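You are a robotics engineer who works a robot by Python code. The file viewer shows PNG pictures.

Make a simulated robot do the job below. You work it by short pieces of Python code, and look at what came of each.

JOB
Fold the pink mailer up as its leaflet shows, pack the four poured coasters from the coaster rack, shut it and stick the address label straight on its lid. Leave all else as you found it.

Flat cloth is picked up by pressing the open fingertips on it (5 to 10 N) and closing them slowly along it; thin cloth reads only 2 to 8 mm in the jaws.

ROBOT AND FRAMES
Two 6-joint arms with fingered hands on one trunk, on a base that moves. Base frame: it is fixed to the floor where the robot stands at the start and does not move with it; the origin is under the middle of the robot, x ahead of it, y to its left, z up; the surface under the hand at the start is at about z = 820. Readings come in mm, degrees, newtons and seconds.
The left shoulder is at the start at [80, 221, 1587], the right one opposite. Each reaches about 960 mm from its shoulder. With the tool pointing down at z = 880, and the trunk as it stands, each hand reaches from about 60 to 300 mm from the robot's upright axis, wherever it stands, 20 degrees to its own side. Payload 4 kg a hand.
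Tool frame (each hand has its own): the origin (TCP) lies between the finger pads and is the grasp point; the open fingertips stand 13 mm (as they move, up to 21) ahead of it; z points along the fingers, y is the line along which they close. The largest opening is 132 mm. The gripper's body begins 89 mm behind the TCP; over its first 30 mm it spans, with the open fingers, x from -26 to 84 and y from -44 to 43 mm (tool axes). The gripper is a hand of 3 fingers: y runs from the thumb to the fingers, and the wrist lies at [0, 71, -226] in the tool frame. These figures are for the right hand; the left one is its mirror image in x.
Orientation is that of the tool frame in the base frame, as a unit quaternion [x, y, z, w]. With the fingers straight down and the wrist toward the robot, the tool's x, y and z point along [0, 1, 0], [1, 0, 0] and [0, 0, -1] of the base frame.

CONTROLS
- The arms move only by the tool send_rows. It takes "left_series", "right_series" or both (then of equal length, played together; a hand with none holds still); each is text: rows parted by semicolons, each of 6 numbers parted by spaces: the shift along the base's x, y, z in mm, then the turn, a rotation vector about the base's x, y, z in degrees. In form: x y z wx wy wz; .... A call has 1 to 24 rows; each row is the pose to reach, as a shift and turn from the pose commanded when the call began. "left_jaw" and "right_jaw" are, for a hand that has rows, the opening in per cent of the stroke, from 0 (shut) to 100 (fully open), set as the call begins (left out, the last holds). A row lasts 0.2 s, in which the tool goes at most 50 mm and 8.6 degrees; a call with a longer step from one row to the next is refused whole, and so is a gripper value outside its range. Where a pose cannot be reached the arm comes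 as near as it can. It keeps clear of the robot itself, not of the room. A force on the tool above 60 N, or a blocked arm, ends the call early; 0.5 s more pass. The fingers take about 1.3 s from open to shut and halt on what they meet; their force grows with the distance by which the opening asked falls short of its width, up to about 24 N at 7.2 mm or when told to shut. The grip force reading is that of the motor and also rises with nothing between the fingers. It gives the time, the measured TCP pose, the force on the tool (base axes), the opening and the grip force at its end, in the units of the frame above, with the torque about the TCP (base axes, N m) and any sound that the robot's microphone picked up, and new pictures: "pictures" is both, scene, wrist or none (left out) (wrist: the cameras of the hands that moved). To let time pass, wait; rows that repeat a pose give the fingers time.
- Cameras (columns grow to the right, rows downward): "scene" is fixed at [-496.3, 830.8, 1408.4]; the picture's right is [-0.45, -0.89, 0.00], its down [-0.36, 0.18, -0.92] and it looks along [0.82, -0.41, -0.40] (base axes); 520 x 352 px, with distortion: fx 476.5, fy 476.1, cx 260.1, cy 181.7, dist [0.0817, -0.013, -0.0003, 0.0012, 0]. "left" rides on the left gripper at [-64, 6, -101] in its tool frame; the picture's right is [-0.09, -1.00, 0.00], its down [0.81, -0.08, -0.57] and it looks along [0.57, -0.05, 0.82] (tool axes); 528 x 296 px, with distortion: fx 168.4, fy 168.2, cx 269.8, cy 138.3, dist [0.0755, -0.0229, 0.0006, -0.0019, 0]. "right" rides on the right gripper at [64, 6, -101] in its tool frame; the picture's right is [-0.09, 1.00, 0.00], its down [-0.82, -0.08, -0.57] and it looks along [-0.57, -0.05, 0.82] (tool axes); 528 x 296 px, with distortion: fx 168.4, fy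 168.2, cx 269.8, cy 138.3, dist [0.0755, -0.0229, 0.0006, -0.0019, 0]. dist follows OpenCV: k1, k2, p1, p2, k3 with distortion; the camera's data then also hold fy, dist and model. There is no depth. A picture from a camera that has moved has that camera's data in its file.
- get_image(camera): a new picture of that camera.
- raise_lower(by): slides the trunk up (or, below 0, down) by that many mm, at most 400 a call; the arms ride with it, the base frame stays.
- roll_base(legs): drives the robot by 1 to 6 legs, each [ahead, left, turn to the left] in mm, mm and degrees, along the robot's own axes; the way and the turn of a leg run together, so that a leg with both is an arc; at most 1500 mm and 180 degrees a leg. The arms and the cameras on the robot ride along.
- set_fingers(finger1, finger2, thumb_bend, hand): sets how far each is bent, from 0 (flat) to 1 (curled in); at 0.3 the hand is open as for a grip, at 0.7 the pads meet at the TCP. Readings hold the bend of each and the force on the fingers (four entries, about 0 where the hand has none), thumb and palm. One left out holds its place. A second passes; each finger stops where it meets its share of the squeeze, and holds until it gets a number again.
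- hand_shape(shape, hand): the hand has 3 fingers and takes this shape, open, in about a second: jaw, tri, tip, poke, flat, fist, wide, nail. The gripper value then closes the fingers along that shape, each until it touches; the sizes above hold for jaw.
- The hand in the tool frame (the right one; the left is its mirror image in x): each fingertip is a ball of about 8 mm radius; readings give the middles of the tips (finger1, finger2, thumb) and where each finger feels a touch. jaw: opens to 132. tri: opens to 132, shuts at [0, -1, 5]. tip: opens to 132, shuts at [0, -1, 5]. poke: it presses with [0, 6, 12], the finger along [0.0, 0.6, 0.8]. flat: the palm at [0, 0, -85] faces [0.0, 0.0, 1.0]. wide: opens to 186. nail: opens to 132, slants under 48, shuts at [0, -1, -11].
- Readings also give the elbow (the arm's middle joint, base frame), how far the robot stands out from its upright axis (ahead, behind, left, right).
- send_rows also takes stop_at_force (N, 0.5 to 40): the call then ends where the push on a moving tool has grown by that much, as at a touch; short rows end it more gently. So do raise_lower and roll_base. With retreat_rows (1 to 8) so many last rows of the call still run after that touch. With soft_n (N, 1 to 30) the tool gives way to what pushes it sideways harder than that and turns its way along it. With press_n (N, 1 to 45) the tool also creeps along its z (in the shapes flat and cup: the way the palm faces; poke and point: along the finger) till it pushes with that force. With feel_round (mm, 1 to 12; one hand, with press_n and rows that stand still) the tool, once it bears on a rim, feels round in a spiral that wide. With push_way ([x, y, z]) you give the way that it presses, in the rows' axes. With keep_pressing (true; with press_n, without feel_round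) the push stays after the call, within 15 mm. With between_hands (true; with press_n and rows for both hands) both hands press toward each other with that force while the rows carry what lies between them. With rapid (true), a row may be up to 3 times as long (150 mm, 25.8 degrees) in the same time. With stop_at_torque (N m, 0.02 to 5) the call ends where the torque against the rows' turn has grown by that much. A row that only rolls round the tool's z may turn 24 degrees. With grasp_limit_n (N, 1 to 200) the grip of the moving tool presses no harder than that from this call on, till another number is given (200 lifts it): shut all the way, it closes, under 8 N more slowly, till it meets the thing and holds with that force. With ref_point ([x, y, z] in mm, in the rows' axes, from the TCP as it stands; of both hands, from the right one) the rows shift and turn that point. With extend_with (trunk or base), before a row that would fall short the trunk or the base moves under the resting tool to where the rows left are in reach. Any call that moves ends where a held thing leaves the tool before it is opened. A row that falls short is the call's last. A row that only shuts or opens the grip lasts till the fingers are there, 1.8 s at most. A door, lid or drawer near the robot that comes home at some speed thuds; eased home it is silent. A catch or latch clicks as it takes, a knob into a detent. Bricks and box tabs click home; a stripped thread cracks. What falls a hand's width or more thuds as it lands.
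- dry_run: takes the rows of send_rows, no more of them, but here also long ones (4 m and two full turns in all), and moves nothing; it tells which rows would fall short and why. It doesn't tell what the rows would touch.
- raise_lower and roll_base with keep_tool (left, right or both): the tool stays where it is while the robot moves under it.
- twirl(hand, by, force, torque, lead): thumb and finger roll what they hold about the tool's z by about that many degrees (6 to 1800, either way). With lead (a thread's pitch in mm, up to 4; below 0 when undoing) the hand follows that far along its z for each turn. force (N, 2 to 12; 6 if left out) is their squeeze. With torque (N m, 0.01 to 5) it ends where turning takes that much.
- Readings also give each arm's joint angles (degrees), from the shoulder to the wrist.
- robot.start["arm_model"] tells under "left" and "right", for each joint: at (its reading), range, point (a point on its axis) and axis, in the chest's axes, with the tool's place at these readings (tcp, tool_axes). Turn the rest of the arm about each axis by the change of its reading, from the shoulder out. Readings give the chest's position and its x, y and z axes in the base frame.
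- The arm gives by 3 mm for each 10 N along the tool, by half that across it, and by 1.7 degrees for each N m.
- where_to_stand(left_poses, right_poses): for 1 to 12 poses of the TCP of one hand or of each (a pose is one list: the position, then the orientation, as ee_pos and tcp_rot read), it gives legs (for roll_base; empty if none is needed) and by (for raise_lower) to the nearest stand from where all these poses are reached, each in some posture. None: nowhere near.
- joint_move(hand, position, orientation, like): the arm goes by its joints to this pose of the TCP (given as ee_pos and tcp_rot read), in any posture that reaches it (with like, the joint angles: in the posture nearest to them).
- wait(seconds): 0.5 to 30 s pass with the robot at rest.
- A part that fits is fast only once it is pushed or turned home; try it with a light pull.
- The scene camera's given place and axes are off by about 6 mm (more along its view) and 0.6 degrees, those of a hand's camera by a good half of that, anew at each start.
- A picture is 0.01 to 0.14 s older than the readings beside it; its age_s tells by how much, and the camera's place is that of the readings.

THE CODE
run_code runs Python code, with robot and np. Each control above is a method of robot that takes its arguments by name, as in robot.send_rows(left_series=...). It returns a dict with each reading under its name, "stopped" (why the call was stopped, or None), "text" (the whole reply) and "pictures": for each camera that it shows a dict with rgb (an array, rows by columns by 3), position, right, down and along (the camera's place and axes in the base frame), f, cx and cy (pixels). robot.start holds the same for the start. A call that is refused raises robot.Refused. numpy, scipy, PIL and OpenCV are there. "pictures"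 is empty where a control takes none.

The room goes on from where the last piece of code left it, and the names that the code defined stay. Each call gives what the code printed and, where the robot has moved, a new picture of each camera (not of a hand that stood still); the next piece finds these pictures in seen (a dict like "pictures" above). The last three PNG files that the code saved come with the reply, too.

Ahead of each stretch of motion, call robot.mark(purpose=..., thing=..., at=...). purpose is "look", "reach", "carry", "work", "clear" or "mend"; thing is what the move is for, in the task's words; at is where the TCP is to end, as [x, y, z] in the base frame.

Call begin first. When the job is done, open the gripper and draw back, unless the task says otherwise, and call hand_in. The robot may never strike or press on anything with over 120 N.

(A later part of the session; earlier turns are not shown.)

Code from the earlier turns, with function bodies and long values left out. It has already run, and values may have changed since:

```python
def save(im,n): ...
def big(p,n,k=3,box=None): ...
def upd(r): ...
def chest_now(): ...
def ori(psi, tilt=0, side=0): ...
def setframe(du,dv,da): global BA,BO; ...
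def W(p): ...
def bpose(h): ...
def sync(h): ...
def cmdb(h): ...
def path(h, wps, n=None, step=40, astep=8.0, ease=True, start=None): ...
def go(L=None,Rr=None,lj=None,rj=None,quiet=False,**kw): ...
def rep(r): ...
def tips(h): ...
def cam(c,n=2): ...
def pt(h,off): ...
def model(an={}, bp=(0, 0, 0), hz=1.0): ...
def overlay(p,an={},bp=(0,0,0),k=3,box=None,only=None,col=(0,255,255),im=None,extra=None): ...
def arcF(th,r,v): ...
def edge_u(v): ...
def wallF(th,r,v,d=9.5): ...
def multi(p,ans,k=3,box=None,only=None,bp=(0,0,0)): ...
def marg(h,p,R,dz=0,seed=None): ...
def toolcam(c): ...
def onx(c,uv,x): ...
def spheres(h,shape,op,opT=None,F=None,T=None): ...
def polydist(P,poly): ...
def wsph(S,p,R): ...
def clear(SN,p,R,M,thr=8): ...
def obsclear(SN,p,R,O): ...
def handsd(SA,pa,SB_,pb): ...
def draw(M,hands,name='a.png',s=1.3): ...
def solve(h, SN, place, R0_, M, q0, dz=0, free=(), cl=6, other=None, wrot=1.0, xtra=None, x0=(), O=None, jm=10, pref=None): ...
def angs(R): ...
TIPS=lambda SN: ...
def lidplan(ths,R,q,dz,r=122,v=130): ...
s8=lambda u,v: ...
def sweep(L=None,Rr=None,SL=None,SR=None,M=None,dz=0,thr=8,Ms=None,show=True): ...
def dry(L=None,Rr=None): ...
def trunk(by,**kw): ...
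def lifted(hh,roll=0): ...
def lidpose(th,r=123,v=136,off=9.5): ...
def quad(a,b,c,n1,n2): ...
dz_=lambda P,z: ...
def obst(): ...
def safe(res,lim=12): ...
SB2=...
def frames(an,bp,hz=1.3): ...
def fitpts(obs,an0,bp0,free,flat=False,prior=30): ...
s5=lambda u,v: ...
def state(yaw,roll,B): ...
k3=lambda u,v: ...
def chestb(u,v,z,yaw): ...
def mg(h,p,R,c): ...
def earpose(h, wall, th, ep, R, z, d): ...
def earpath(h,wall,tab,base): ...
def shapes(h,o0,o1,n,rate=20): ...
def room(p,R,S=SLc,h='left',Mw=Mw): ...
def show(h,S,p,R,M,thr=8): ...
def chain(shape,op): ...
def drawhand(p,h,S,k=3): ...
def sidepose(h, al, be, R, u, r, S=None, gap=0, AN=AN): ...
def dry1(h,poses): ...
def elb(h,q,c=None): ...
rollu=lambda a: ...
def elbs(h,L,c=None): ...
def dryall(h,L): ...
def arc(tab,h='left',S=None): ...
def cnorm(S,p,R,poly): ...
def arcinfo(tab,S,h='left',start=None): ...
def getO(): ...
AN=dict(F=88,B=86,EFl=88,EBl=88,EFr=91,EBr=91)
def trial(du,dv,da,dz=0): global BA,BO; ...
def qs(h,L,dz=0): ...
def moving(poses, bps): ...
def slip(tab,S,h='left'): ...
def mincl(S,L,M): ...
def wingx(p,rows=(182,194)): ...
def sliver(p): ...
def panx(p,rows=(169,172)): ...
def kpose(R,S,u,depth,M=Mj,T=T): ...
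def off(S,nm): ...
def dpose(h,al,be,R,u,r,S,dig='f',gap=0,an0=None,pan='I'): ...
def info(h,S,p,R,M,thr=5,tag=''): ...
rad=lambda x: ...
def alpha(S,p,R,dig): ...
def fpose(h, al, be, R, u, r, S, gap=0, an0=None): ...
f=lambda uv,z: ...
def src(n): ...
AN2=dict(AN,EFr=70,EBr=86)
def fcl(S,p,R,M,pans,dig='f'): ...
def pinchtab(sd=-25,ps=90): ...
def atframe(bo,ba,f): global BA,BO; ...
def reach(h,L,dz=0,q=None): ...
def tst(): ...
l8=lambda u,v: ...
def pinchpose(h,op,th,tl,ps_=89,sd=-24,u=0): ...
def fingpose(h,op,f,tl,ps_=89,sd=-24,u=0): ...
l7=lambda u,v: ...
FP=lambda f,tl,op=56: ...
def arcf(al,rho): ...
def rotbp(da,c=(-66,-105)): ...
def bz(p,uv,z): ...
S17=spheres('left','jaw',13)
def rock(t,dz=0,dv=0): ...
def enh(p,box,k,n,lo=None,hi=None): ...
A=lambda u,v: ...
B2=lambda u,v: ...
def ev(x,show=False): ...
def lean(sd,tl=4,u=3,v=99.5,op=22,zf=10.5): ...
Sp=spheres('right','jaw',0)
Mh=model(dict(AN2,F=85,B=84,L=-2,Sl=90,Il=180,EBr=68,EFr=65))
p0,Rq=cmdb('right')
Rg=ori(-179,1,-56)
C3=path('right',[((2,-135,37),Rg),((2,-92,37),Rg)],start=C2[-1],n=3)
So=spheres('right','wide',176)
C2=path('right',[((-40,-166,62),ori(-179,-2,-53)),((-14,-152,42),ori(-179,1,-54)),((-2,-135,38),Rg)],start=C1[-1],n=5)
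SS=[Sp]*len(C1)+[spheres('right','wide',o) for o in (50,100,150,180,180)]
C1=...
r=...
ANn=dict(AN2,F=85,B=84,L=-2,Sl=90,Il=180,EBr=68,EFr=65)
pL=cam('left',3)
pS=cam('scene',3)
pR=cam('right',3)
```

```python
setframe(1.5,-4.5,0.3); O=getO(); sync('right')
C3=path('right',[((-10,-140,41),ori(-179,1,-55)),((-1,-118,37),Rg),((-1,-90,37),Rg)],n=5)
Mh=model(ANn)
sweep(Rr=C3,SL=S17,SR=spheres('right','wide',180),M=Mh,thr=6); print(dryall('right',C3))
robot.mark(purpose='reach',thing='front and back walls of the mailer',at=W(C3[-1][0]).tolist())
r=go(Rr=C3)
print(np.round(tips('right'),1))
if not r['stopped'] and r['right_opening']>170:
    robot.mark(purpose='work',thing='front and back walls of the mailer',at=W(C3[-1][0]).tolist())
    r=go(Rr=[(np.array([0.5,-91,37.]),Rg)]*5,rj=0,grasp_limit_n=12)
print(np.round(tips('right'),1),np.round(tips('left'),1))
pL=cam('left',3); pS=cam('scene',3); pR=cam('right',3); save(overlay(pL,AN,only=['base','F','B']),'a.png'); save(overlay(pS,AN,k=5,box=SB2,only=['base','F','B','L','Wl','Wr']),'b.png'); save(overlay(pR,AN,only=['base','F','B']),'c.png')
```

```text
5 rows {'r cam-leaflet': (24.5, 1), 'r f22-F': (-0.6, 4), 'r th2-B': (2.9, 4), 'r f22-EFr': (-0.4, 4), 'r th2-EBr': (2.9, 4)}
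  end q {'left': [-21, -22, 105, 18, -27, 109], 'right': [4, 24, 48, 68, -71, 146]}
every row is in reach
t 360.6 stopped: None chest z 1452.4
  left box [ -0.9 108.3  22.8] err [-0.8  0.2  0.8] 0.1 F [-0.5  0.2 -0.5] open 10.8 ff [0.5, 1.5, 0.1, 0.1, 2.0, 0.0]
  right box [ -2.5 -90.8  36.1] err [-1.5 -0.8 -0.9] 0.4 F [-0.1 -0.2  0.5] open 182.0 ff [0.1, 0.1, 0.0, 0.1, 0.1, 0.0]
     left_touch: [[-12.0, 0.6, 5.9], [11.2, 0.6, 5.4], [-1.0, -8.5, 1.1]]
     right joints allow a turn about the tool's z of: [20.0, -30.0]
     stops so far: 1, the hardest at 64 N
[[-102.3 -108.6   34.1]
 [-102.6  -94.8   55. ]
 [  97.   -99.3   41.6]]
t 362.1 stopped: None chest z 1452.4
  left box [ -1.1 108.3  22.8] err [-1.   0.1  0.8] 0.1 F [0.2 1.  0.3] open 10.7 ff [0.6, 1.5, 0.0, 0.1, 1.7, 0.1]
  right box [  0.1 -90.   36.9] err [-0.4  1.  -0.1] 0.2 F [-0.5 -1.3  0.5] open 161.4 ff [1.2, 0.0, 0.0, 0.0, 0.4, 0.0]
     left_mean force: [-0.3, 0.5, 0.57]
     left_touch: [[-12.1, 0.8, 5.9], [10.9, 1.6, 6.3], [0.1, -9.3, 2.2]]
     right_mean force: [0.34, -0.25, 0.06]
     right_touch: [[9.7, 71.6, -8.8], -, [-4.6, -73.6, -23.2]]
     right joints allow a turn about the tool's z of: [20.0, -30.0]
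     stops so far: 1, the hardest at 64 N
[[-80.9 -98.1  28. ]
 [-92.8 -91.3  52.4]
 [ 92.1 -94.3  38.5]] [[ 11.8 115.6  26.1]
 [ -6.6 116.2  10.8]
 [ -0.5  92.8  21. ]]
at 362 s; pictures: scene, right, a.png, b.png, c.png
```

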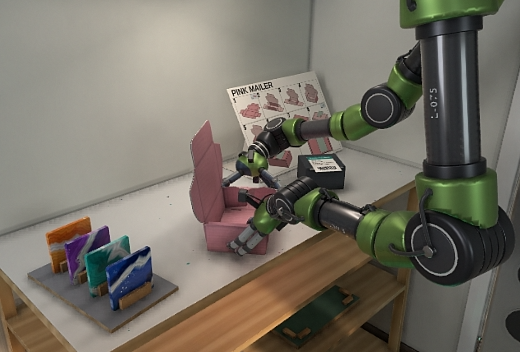

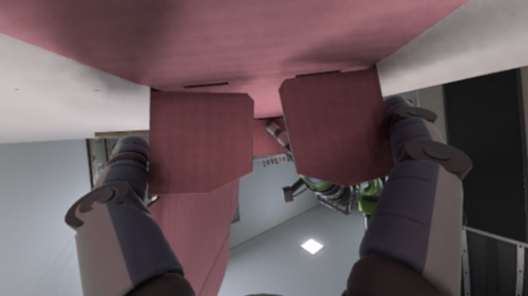

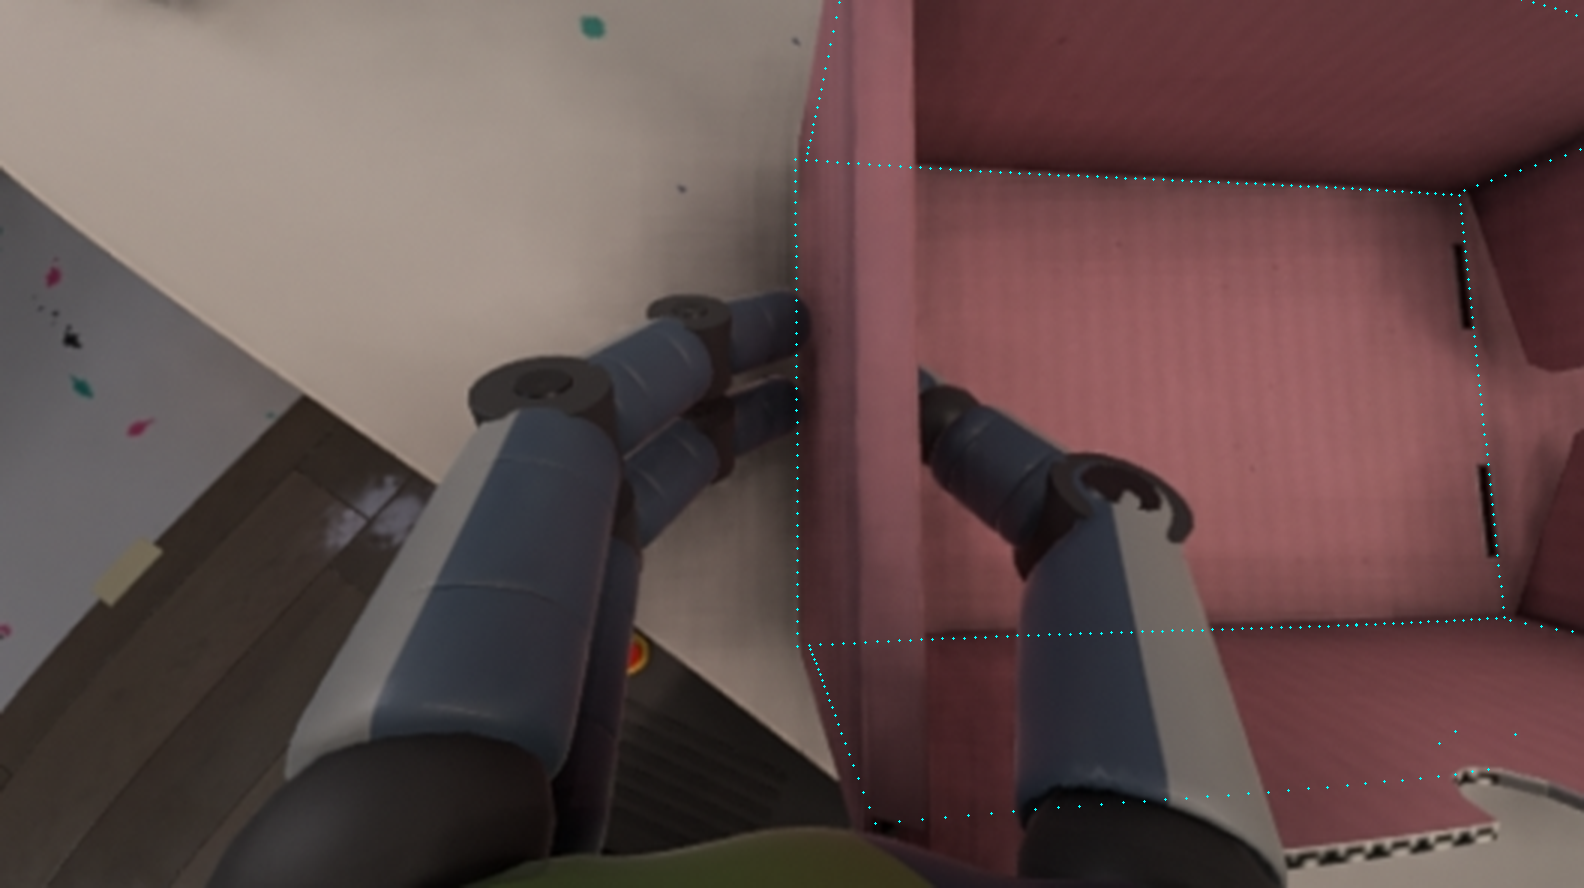

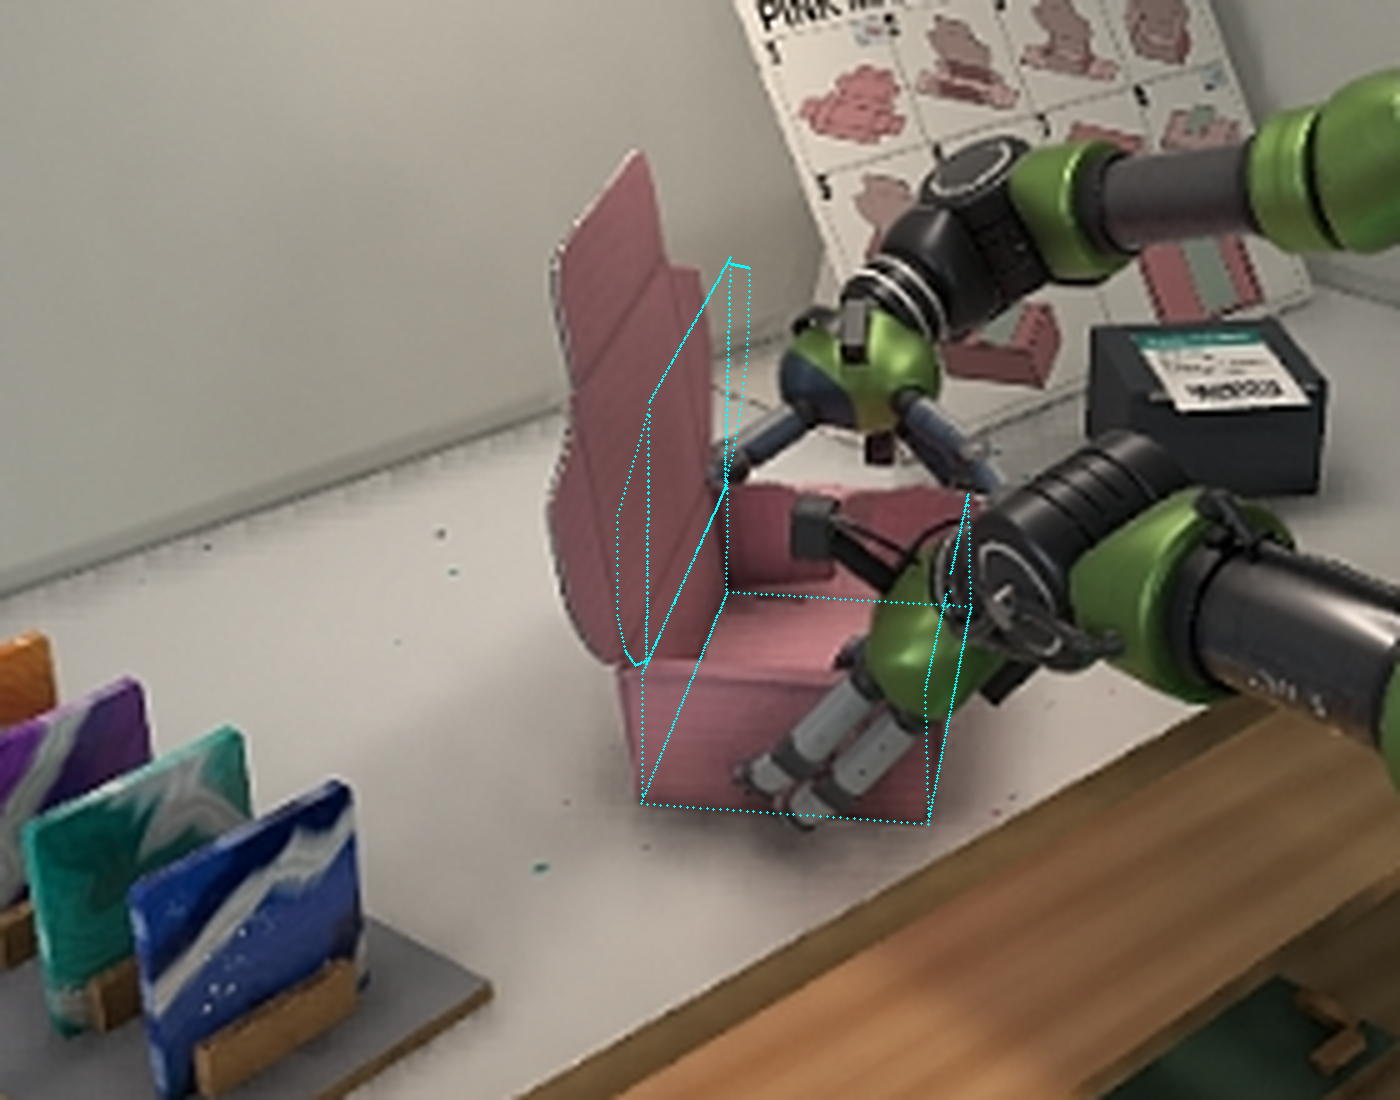

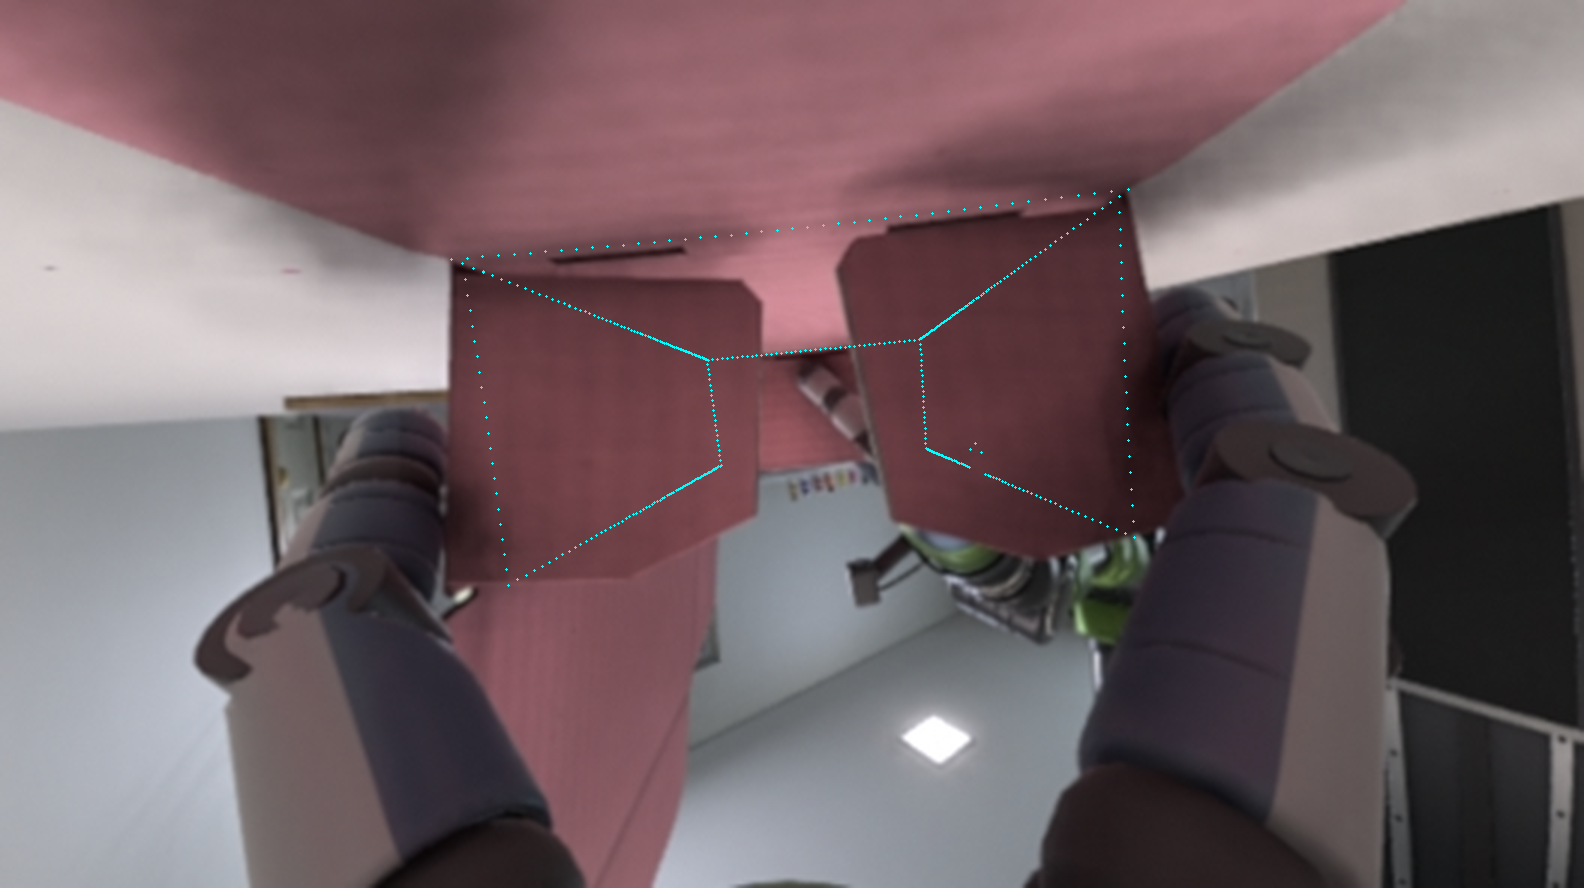

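```python
r=upd(robot.wait(seconds=1.5)); rep(r)
print(np.round(tips('right'),1),np.round(tips('left'),1))
pL=cam('left',3); pS=cam('scene',3); pR=cam('right',3); save(overlay(pL,AN,only=['base','F','B']),'a.png'); save(overlay(pS,AN,k=5,box=SB2,only=['base','F','B','L','Wl','Wr']),'b.png'); save(overlay(pR,AN,only=['base','F','B']),'c.png')
```

```text
t 363.6 stopped: None chest z 1452.5
  left box [ -1.2 108.3  23. ] err [-1.1  0.2  1. ] 0.1 F [1.2 1.5 0.2] open 9.0 ff [1.2, 2.4, 0.0, 0.0, 1.4, 0.1]
  right box [  0.1 -92.6  37.4] err [-0.4 -1.6  0.4] 0.3 F [-1.1 -3.4  2.6] open 152.3 ff [5.8, 1.9, 0.0, 0.0, 5.3, 0.0]
     left_mean force: [-1.2, 1.42, 0.67]
     left_touch: [[-11.7, 1.4, 6.4], [10.3, 2.3, 6.2], [-0.1, -8.2, 2.2]]
     right_mean force: [1.2, -2.46, 1.82]
     right_touch: [[9.8, 69.8, -7.0], [-15.7, 72.7, -25.0], [-0.1, -69.8, -19.5]]
     stops so far: 1, the hardest at 64 N
[[-76.7 -97.9  27.4]
 [-83.6 -89.4  50.2]
 [ 82.6 -92.6  36.5]] [[ 12.  117.   26.5]
 [ -5.9 115.5   9.9]
 [ -0.6  92.9  21.2]]
at 364 s; pictures: scene, right, a.png, b.png, c.png
```

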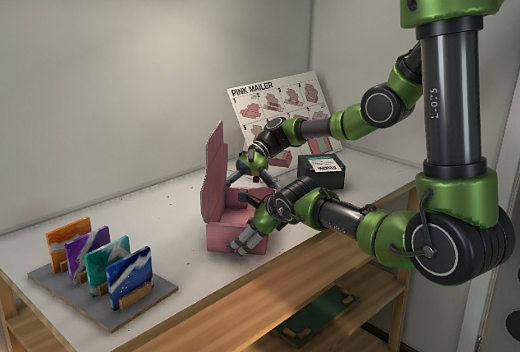

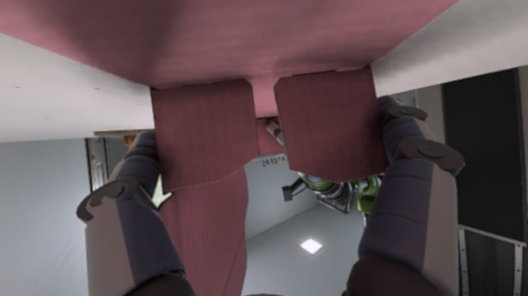

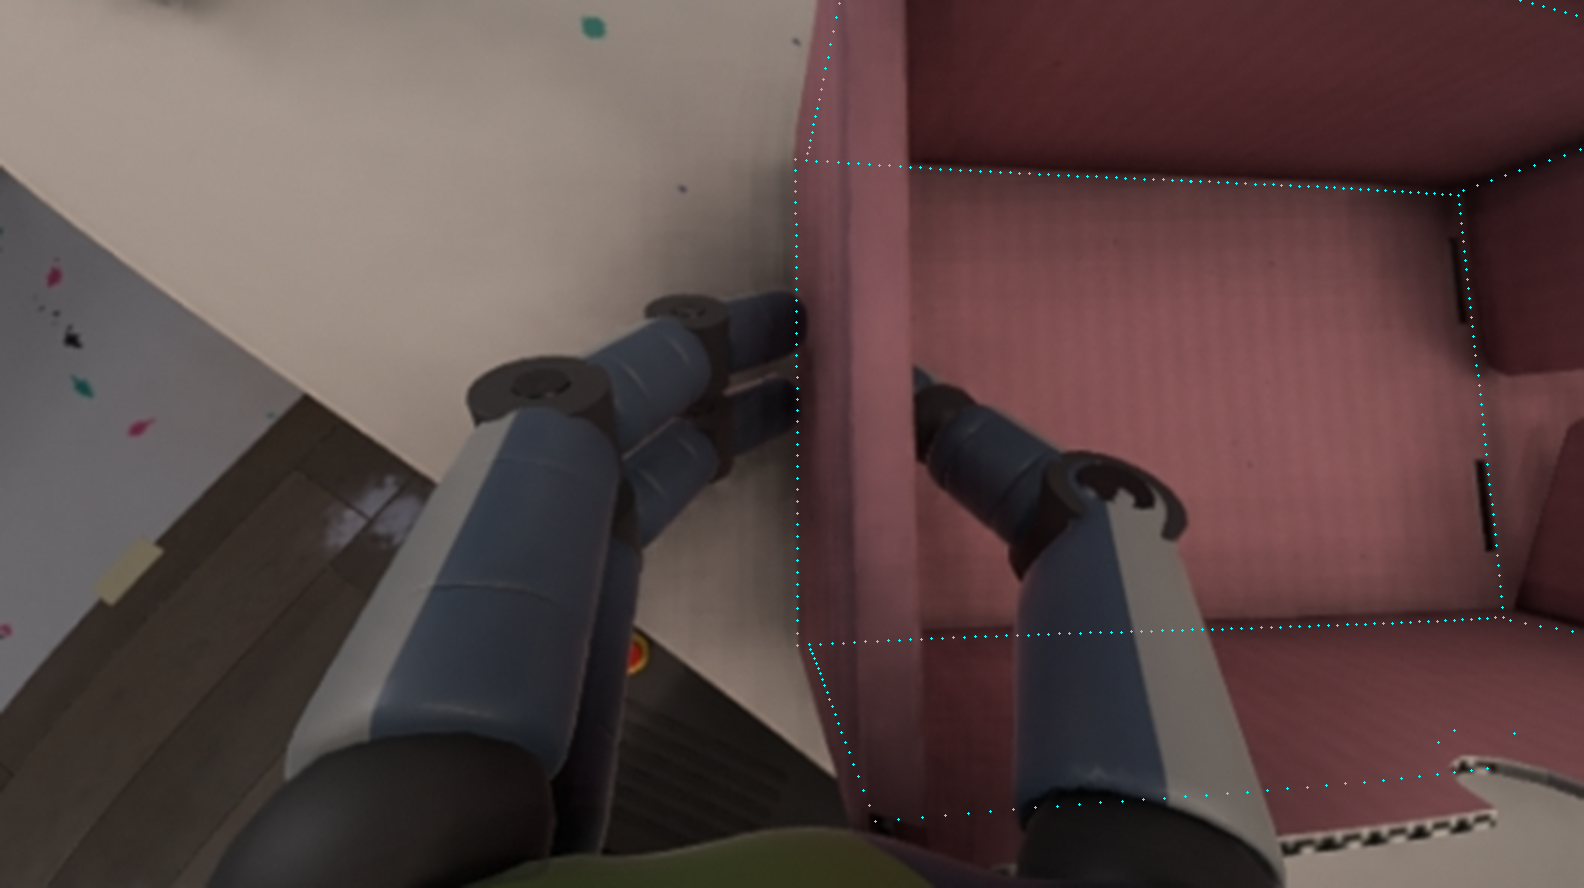

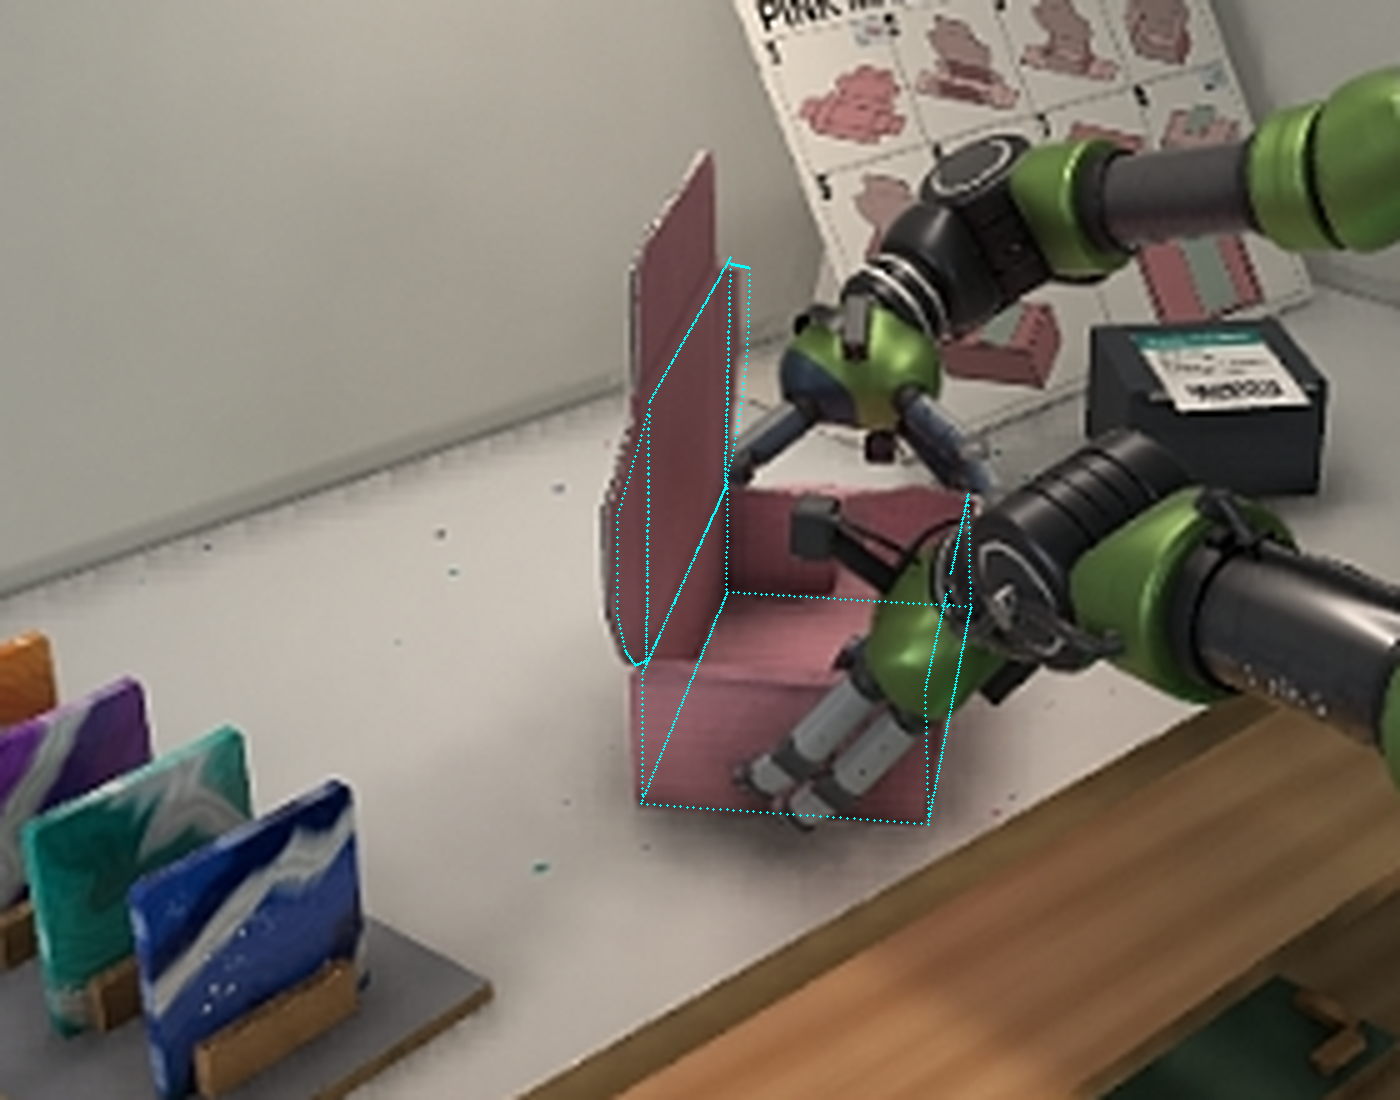

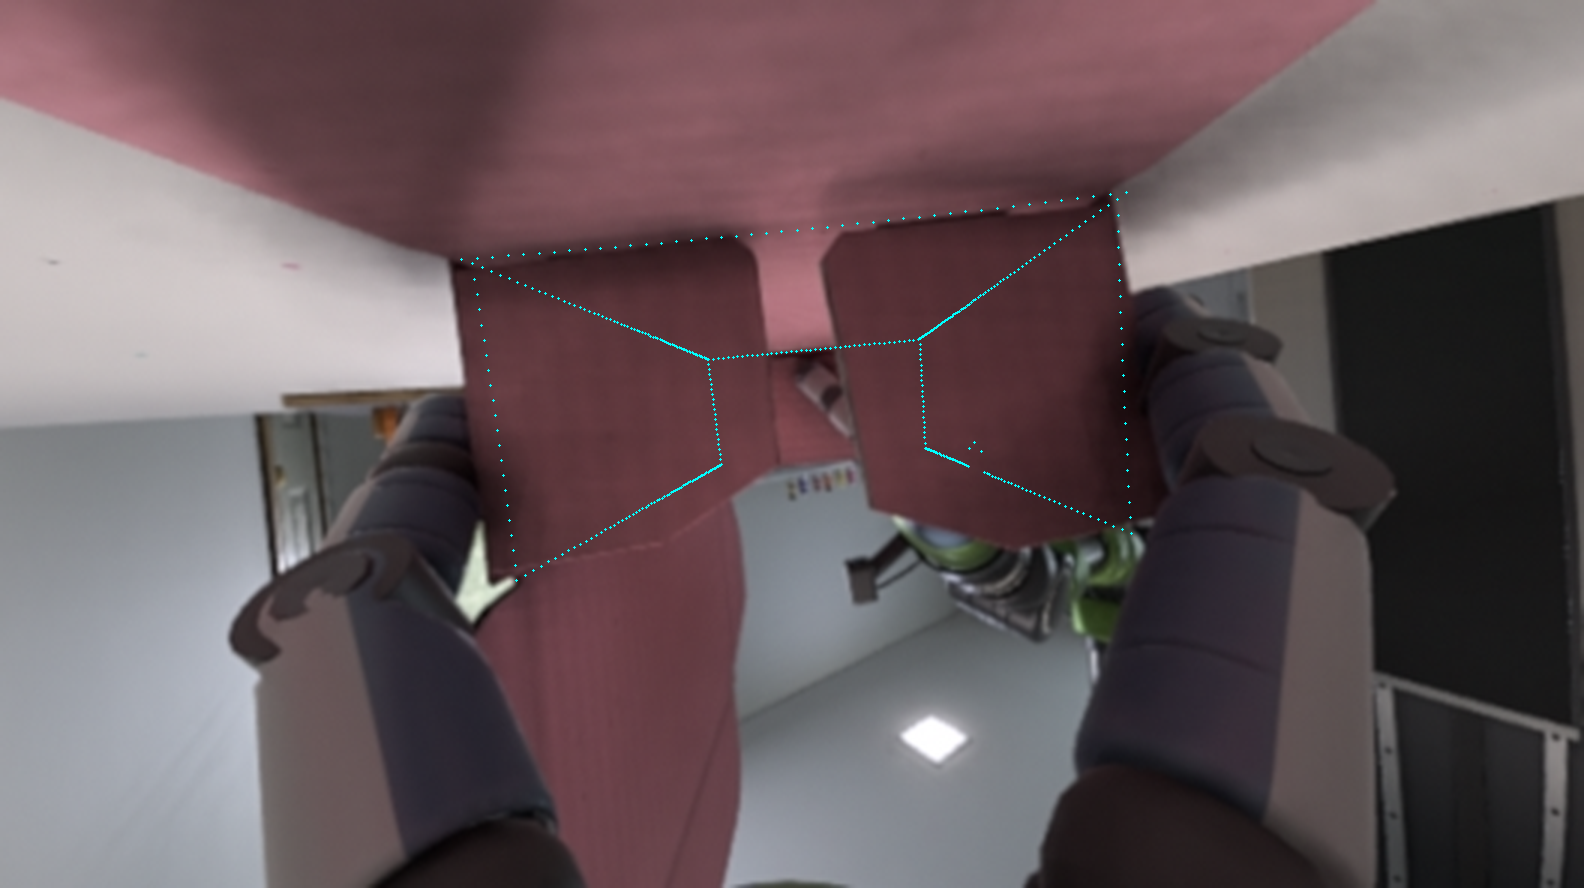

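```python
pg,_=cmdb('right')
r=go(Rr=[(pg,Rg)]*4,rj=0,grasp_limit_n=22)
print(np.round(tips('right'),1),np.round(tips('left'),1))
pL=cam('left',3); pS=cam('scene',3); pR=cam('right',3); save(overlay(pL,AN,only=['base','F','B']),'a.png'); big(pS,'b.png',7,(160,130,340,280)); save(overlay(pR,AN,only=['base','F','B']),'c.png')
```

```text
t 365.1 stopped: None chest z 1452.5
  left box [ -1.3 108.6  23. ] err [-1.3  0.5  1. ] 0.1 F [-0.5  2.5  1.4] open 10.2 ff [0.9, 2.5, 0.0, 0.0, 1.2, 0.0]
  right box [  0.5 -92.5  39.1] err [ 0.  -1.5  2.1] 0.5 F [-1.  -4.3  3.5] open 124.3 ff [19.4, 14.9, 0.1, 0.0, 28.7, 0.0]
     left_mean force: [-2.07, 1.7, 0.96]
     left_touch: [[-11.2, 2.7, 5.7], [10.8, 2.6, 7.2], [0.4, -9.1, 2.8]]
     right_mean force: [3.44, -2.54, 3.61]
     right_touch: [[12.4, 65.5, -1.0], [-12.1, 64.6, -20.8], [-2.3, -68.7, -16.0]]
     right joints allow a turn about the tool's z of: [20.0, -30.0]
     stops so far: 1, the hardest at 64 N
[[-71.1 -96.2  28.4]
 [-72.6 -83.   48.7]
 [ 80.5 -91.9  37.6]] [[ 12.6 118.   26.1]
 [ -5.9 117.   10.4]
 [ -1.2  91.3  21.7]]
at 365 s; pictures: scene, right, a.png, b.png, c.png
```

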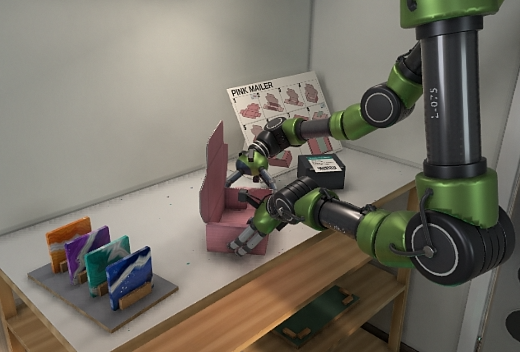

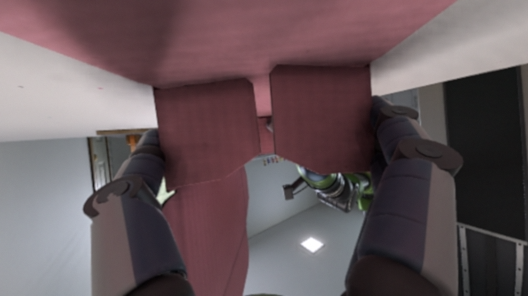

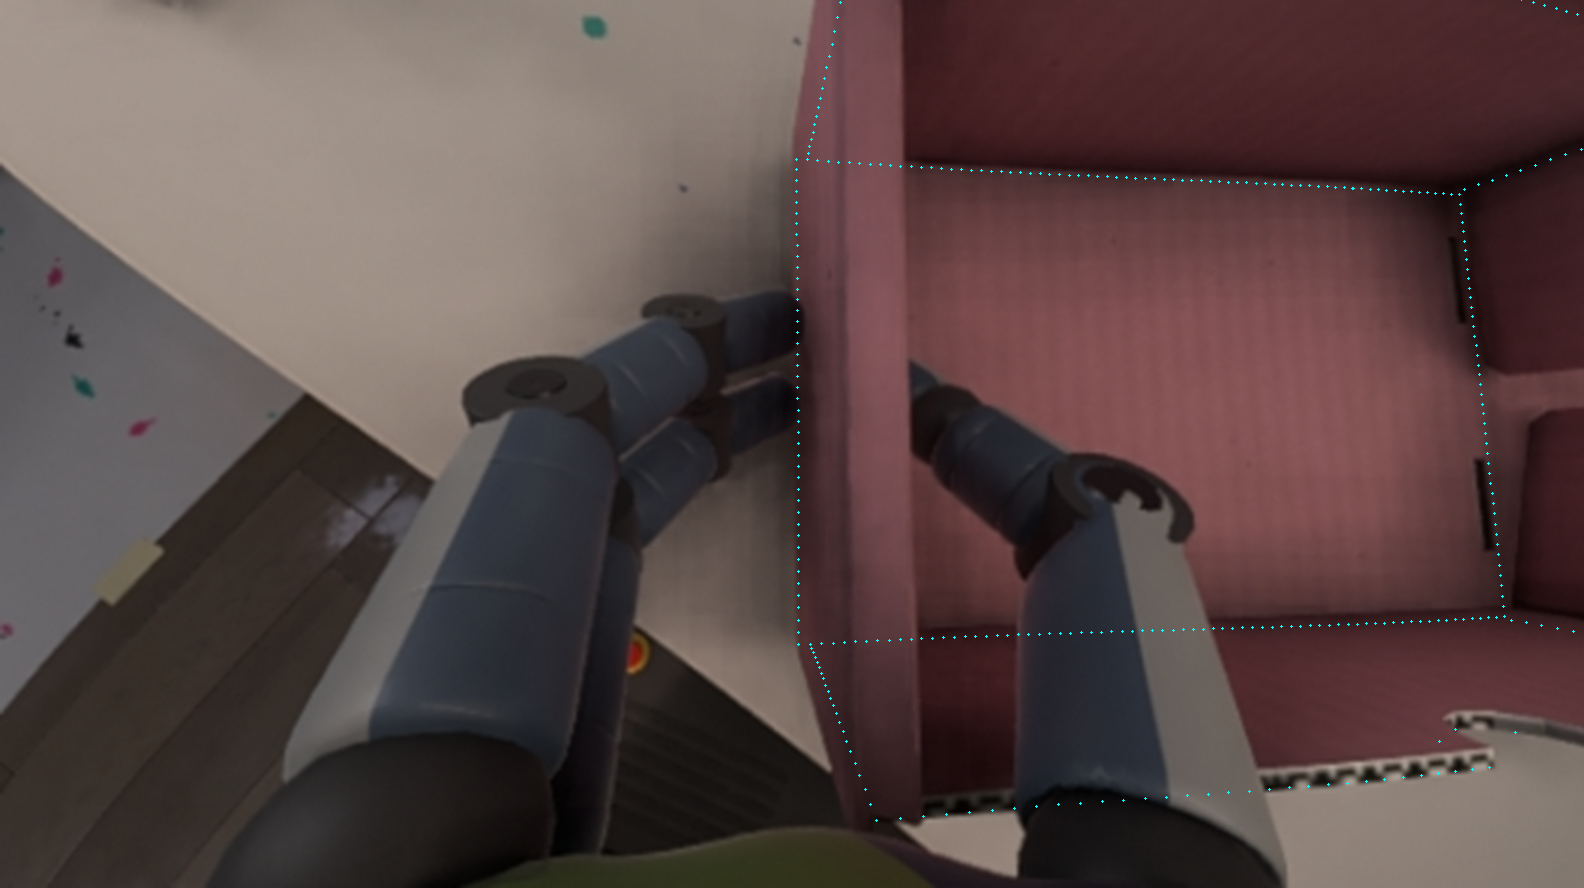

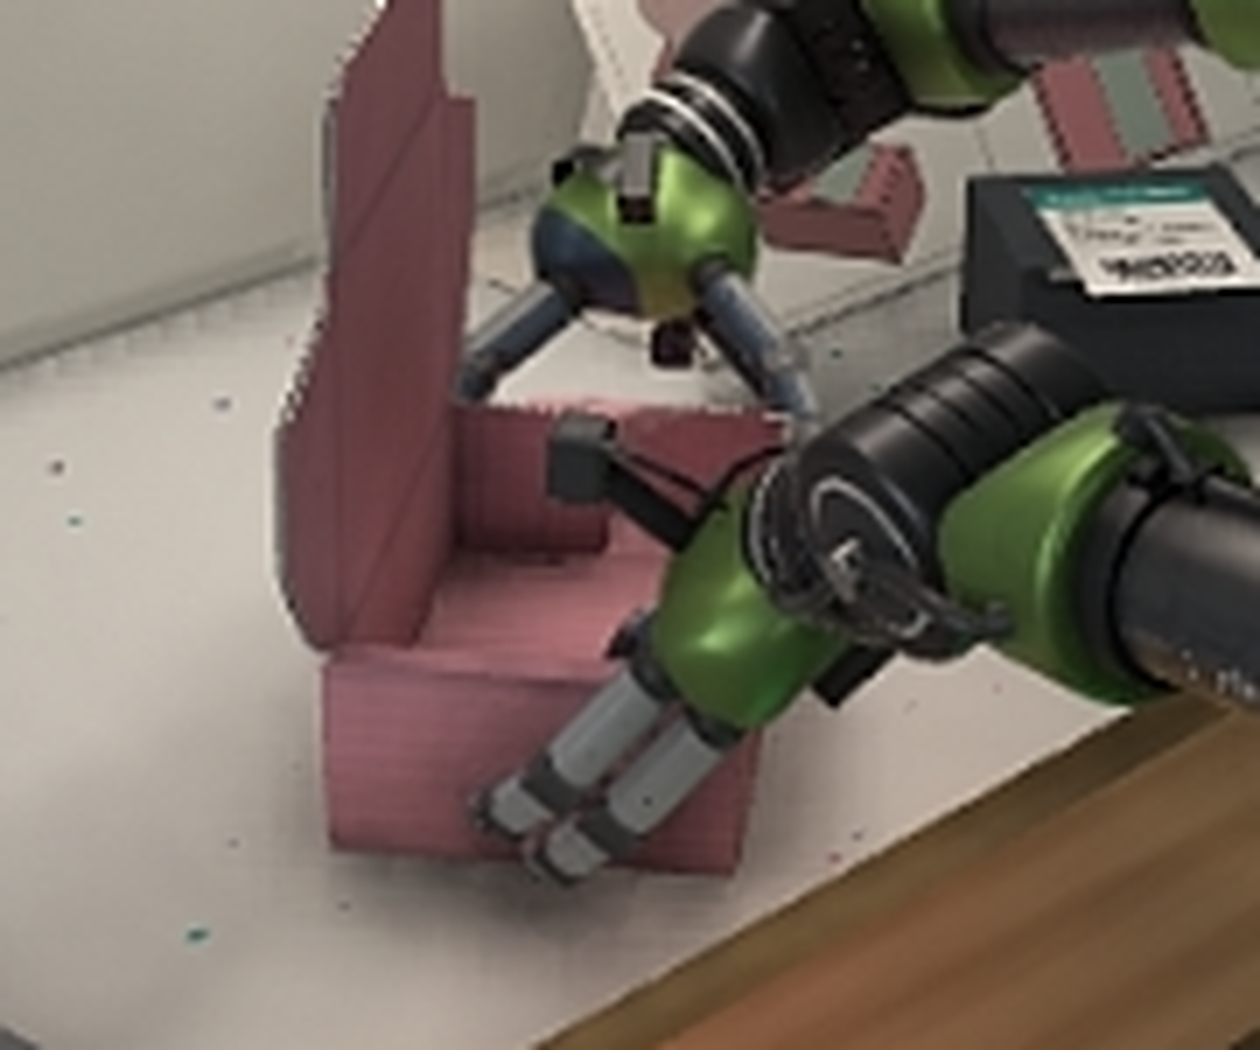

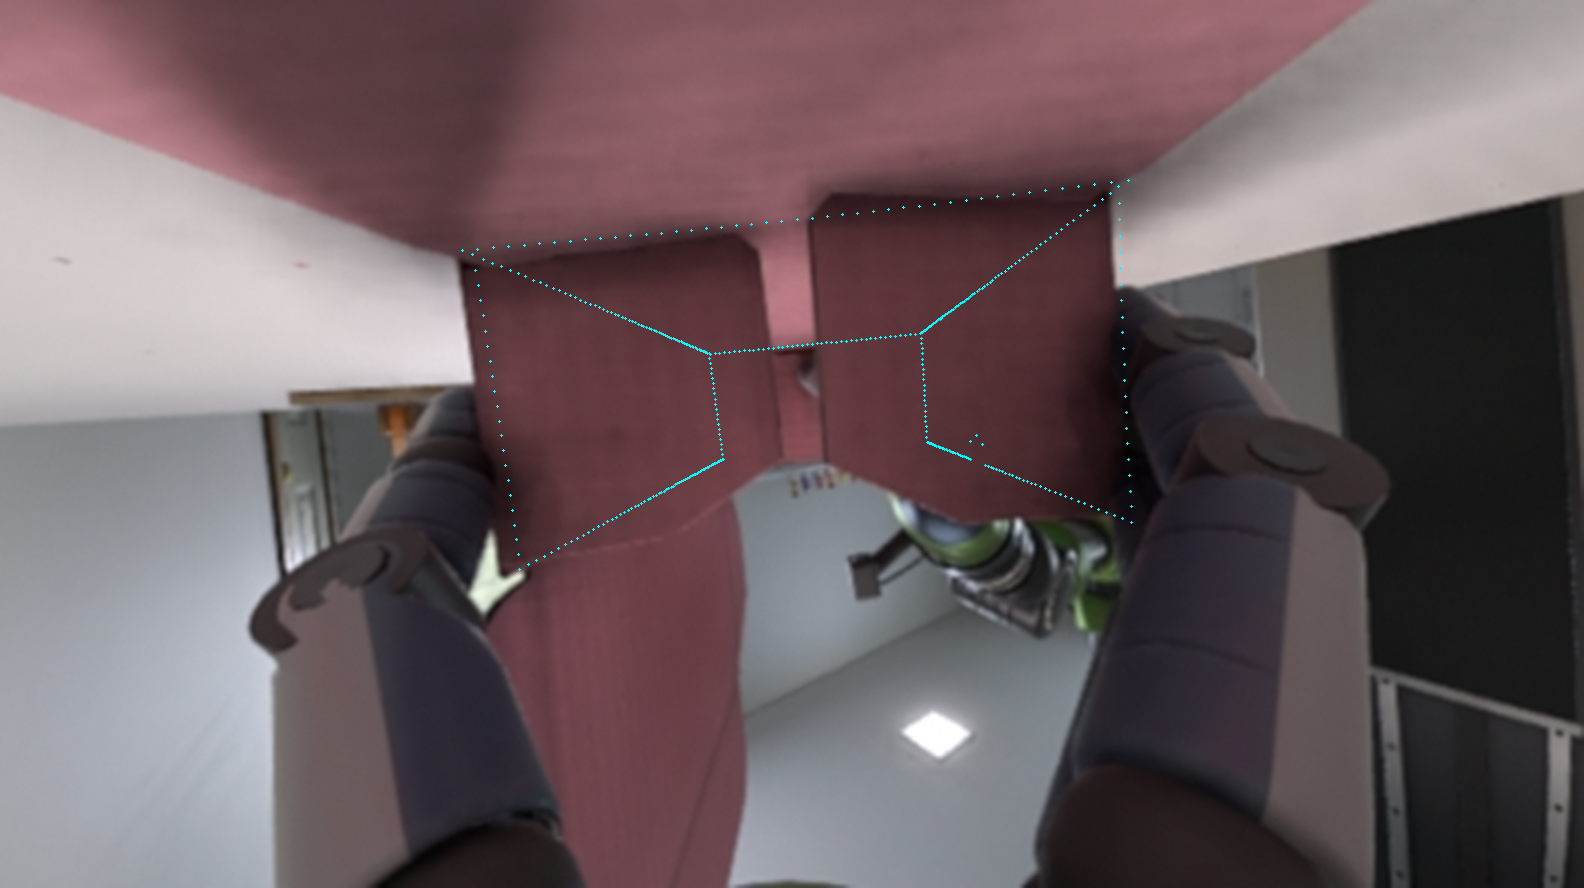

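```python
r=go(Rr=[(pg+[0,-1.5,0.5],Rg)]*1,rj=0,grasp_limit_n=14)
sync('left'); pl,Rl=cmdb('left')
robot.mark(purpose='work',thing='left inner wall of the mailer',at=W(pl).tolist())
r=go(L=[(pl+[0,-1.5,-0.5],Rl),(pl+[0,-2.5,-1],Rl),(pl+[0,-2.5,-1],Rl),(pl+[0,-2.5,-1],Rl)],lj=0,grasp_limit_n=200)
t_=tips('left'); print(np.round(t_,1),(t_[0,1]+t_[1,1])/2-t_[2,1])
pL=cam('left',3); pS=cam('scene',3); big(pL,'a.png',3); big(pS,'b.png',7,(160,130,340,280))
```

```text
t 365.9 stopped: None chest z 1452.5
  left box [ -1.4 108.8  23.1] err [-1.4  0.6  1.1] 0.1 F [0.1 2.  2. ] open 8.5 ff [1.2, 2.4, 0.0, 0.0, 1.1, 0.1]
  right box [  0.4 -92.6  39.2] err [-0.1 -0.1  1.7] 0.6 F [-1.9 -2.2  4.5] open 139.7 ff [13.6, 13.1, 0.0, 0.1, 19.9, 0.1]
     left_touch: [[-11.8, 3.0, 6.2], [11.5, 1.7, 7.1], [0.4, -8.5, 3.9]]
     right_touch: [[12.6, 64.8, 0.2], [-13.1, 65.3, -20.7], [-2.0, -69.8, -16.1]]
     right joints allow a turn about the tool's z of: [20.0, -30.0]
     stops so far: 1, the hardest at 64 N
t 366.9 stopped: None chest z 1452.1
  left box [ -0.2 106.4  21. ] err [ 1.3  0.1 -1.1] 0.4 F [2.2 7.4 4.2] open 9.7 ff [11.6, 14.5, 0.0, 0.0, 17.7, 0.0]
  right box [  1.6 -93.8  37.9] err [ 1.1 -1.3  0.4] 0.5 F [-1.4 -5.5  4. ] open 138.0 ff [13.0, 13.1, 0.0, 0.0, 19.0, 0.0]
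     left_mean force: [-5.09, 6.26, 4.4]
     left_touch: [[-12.3, 2.4, 5.3], [11.6, 3.6, 7.0], [0.4, -6.8, 1.2]]
     right_mean force: [2.79, -3.99, 3.23]
     right_touch: [[11.3, 65.0, 0.7], [-12.8, 64.6, -20.6], [-2.4, -69.1, -16.2]]
     left joints allow a turn about the tool's z of: [320.0, -10.0]
     stops so far: 1, the hardest at 64 N
[[ 12.7 113.8  25. ]
 [ -5.7 113.2   9.6]
 [ -0.4  92.8  20.5]] 20.74934266790055
at 367 s; pictures: scene, right, a.png, b.png
```

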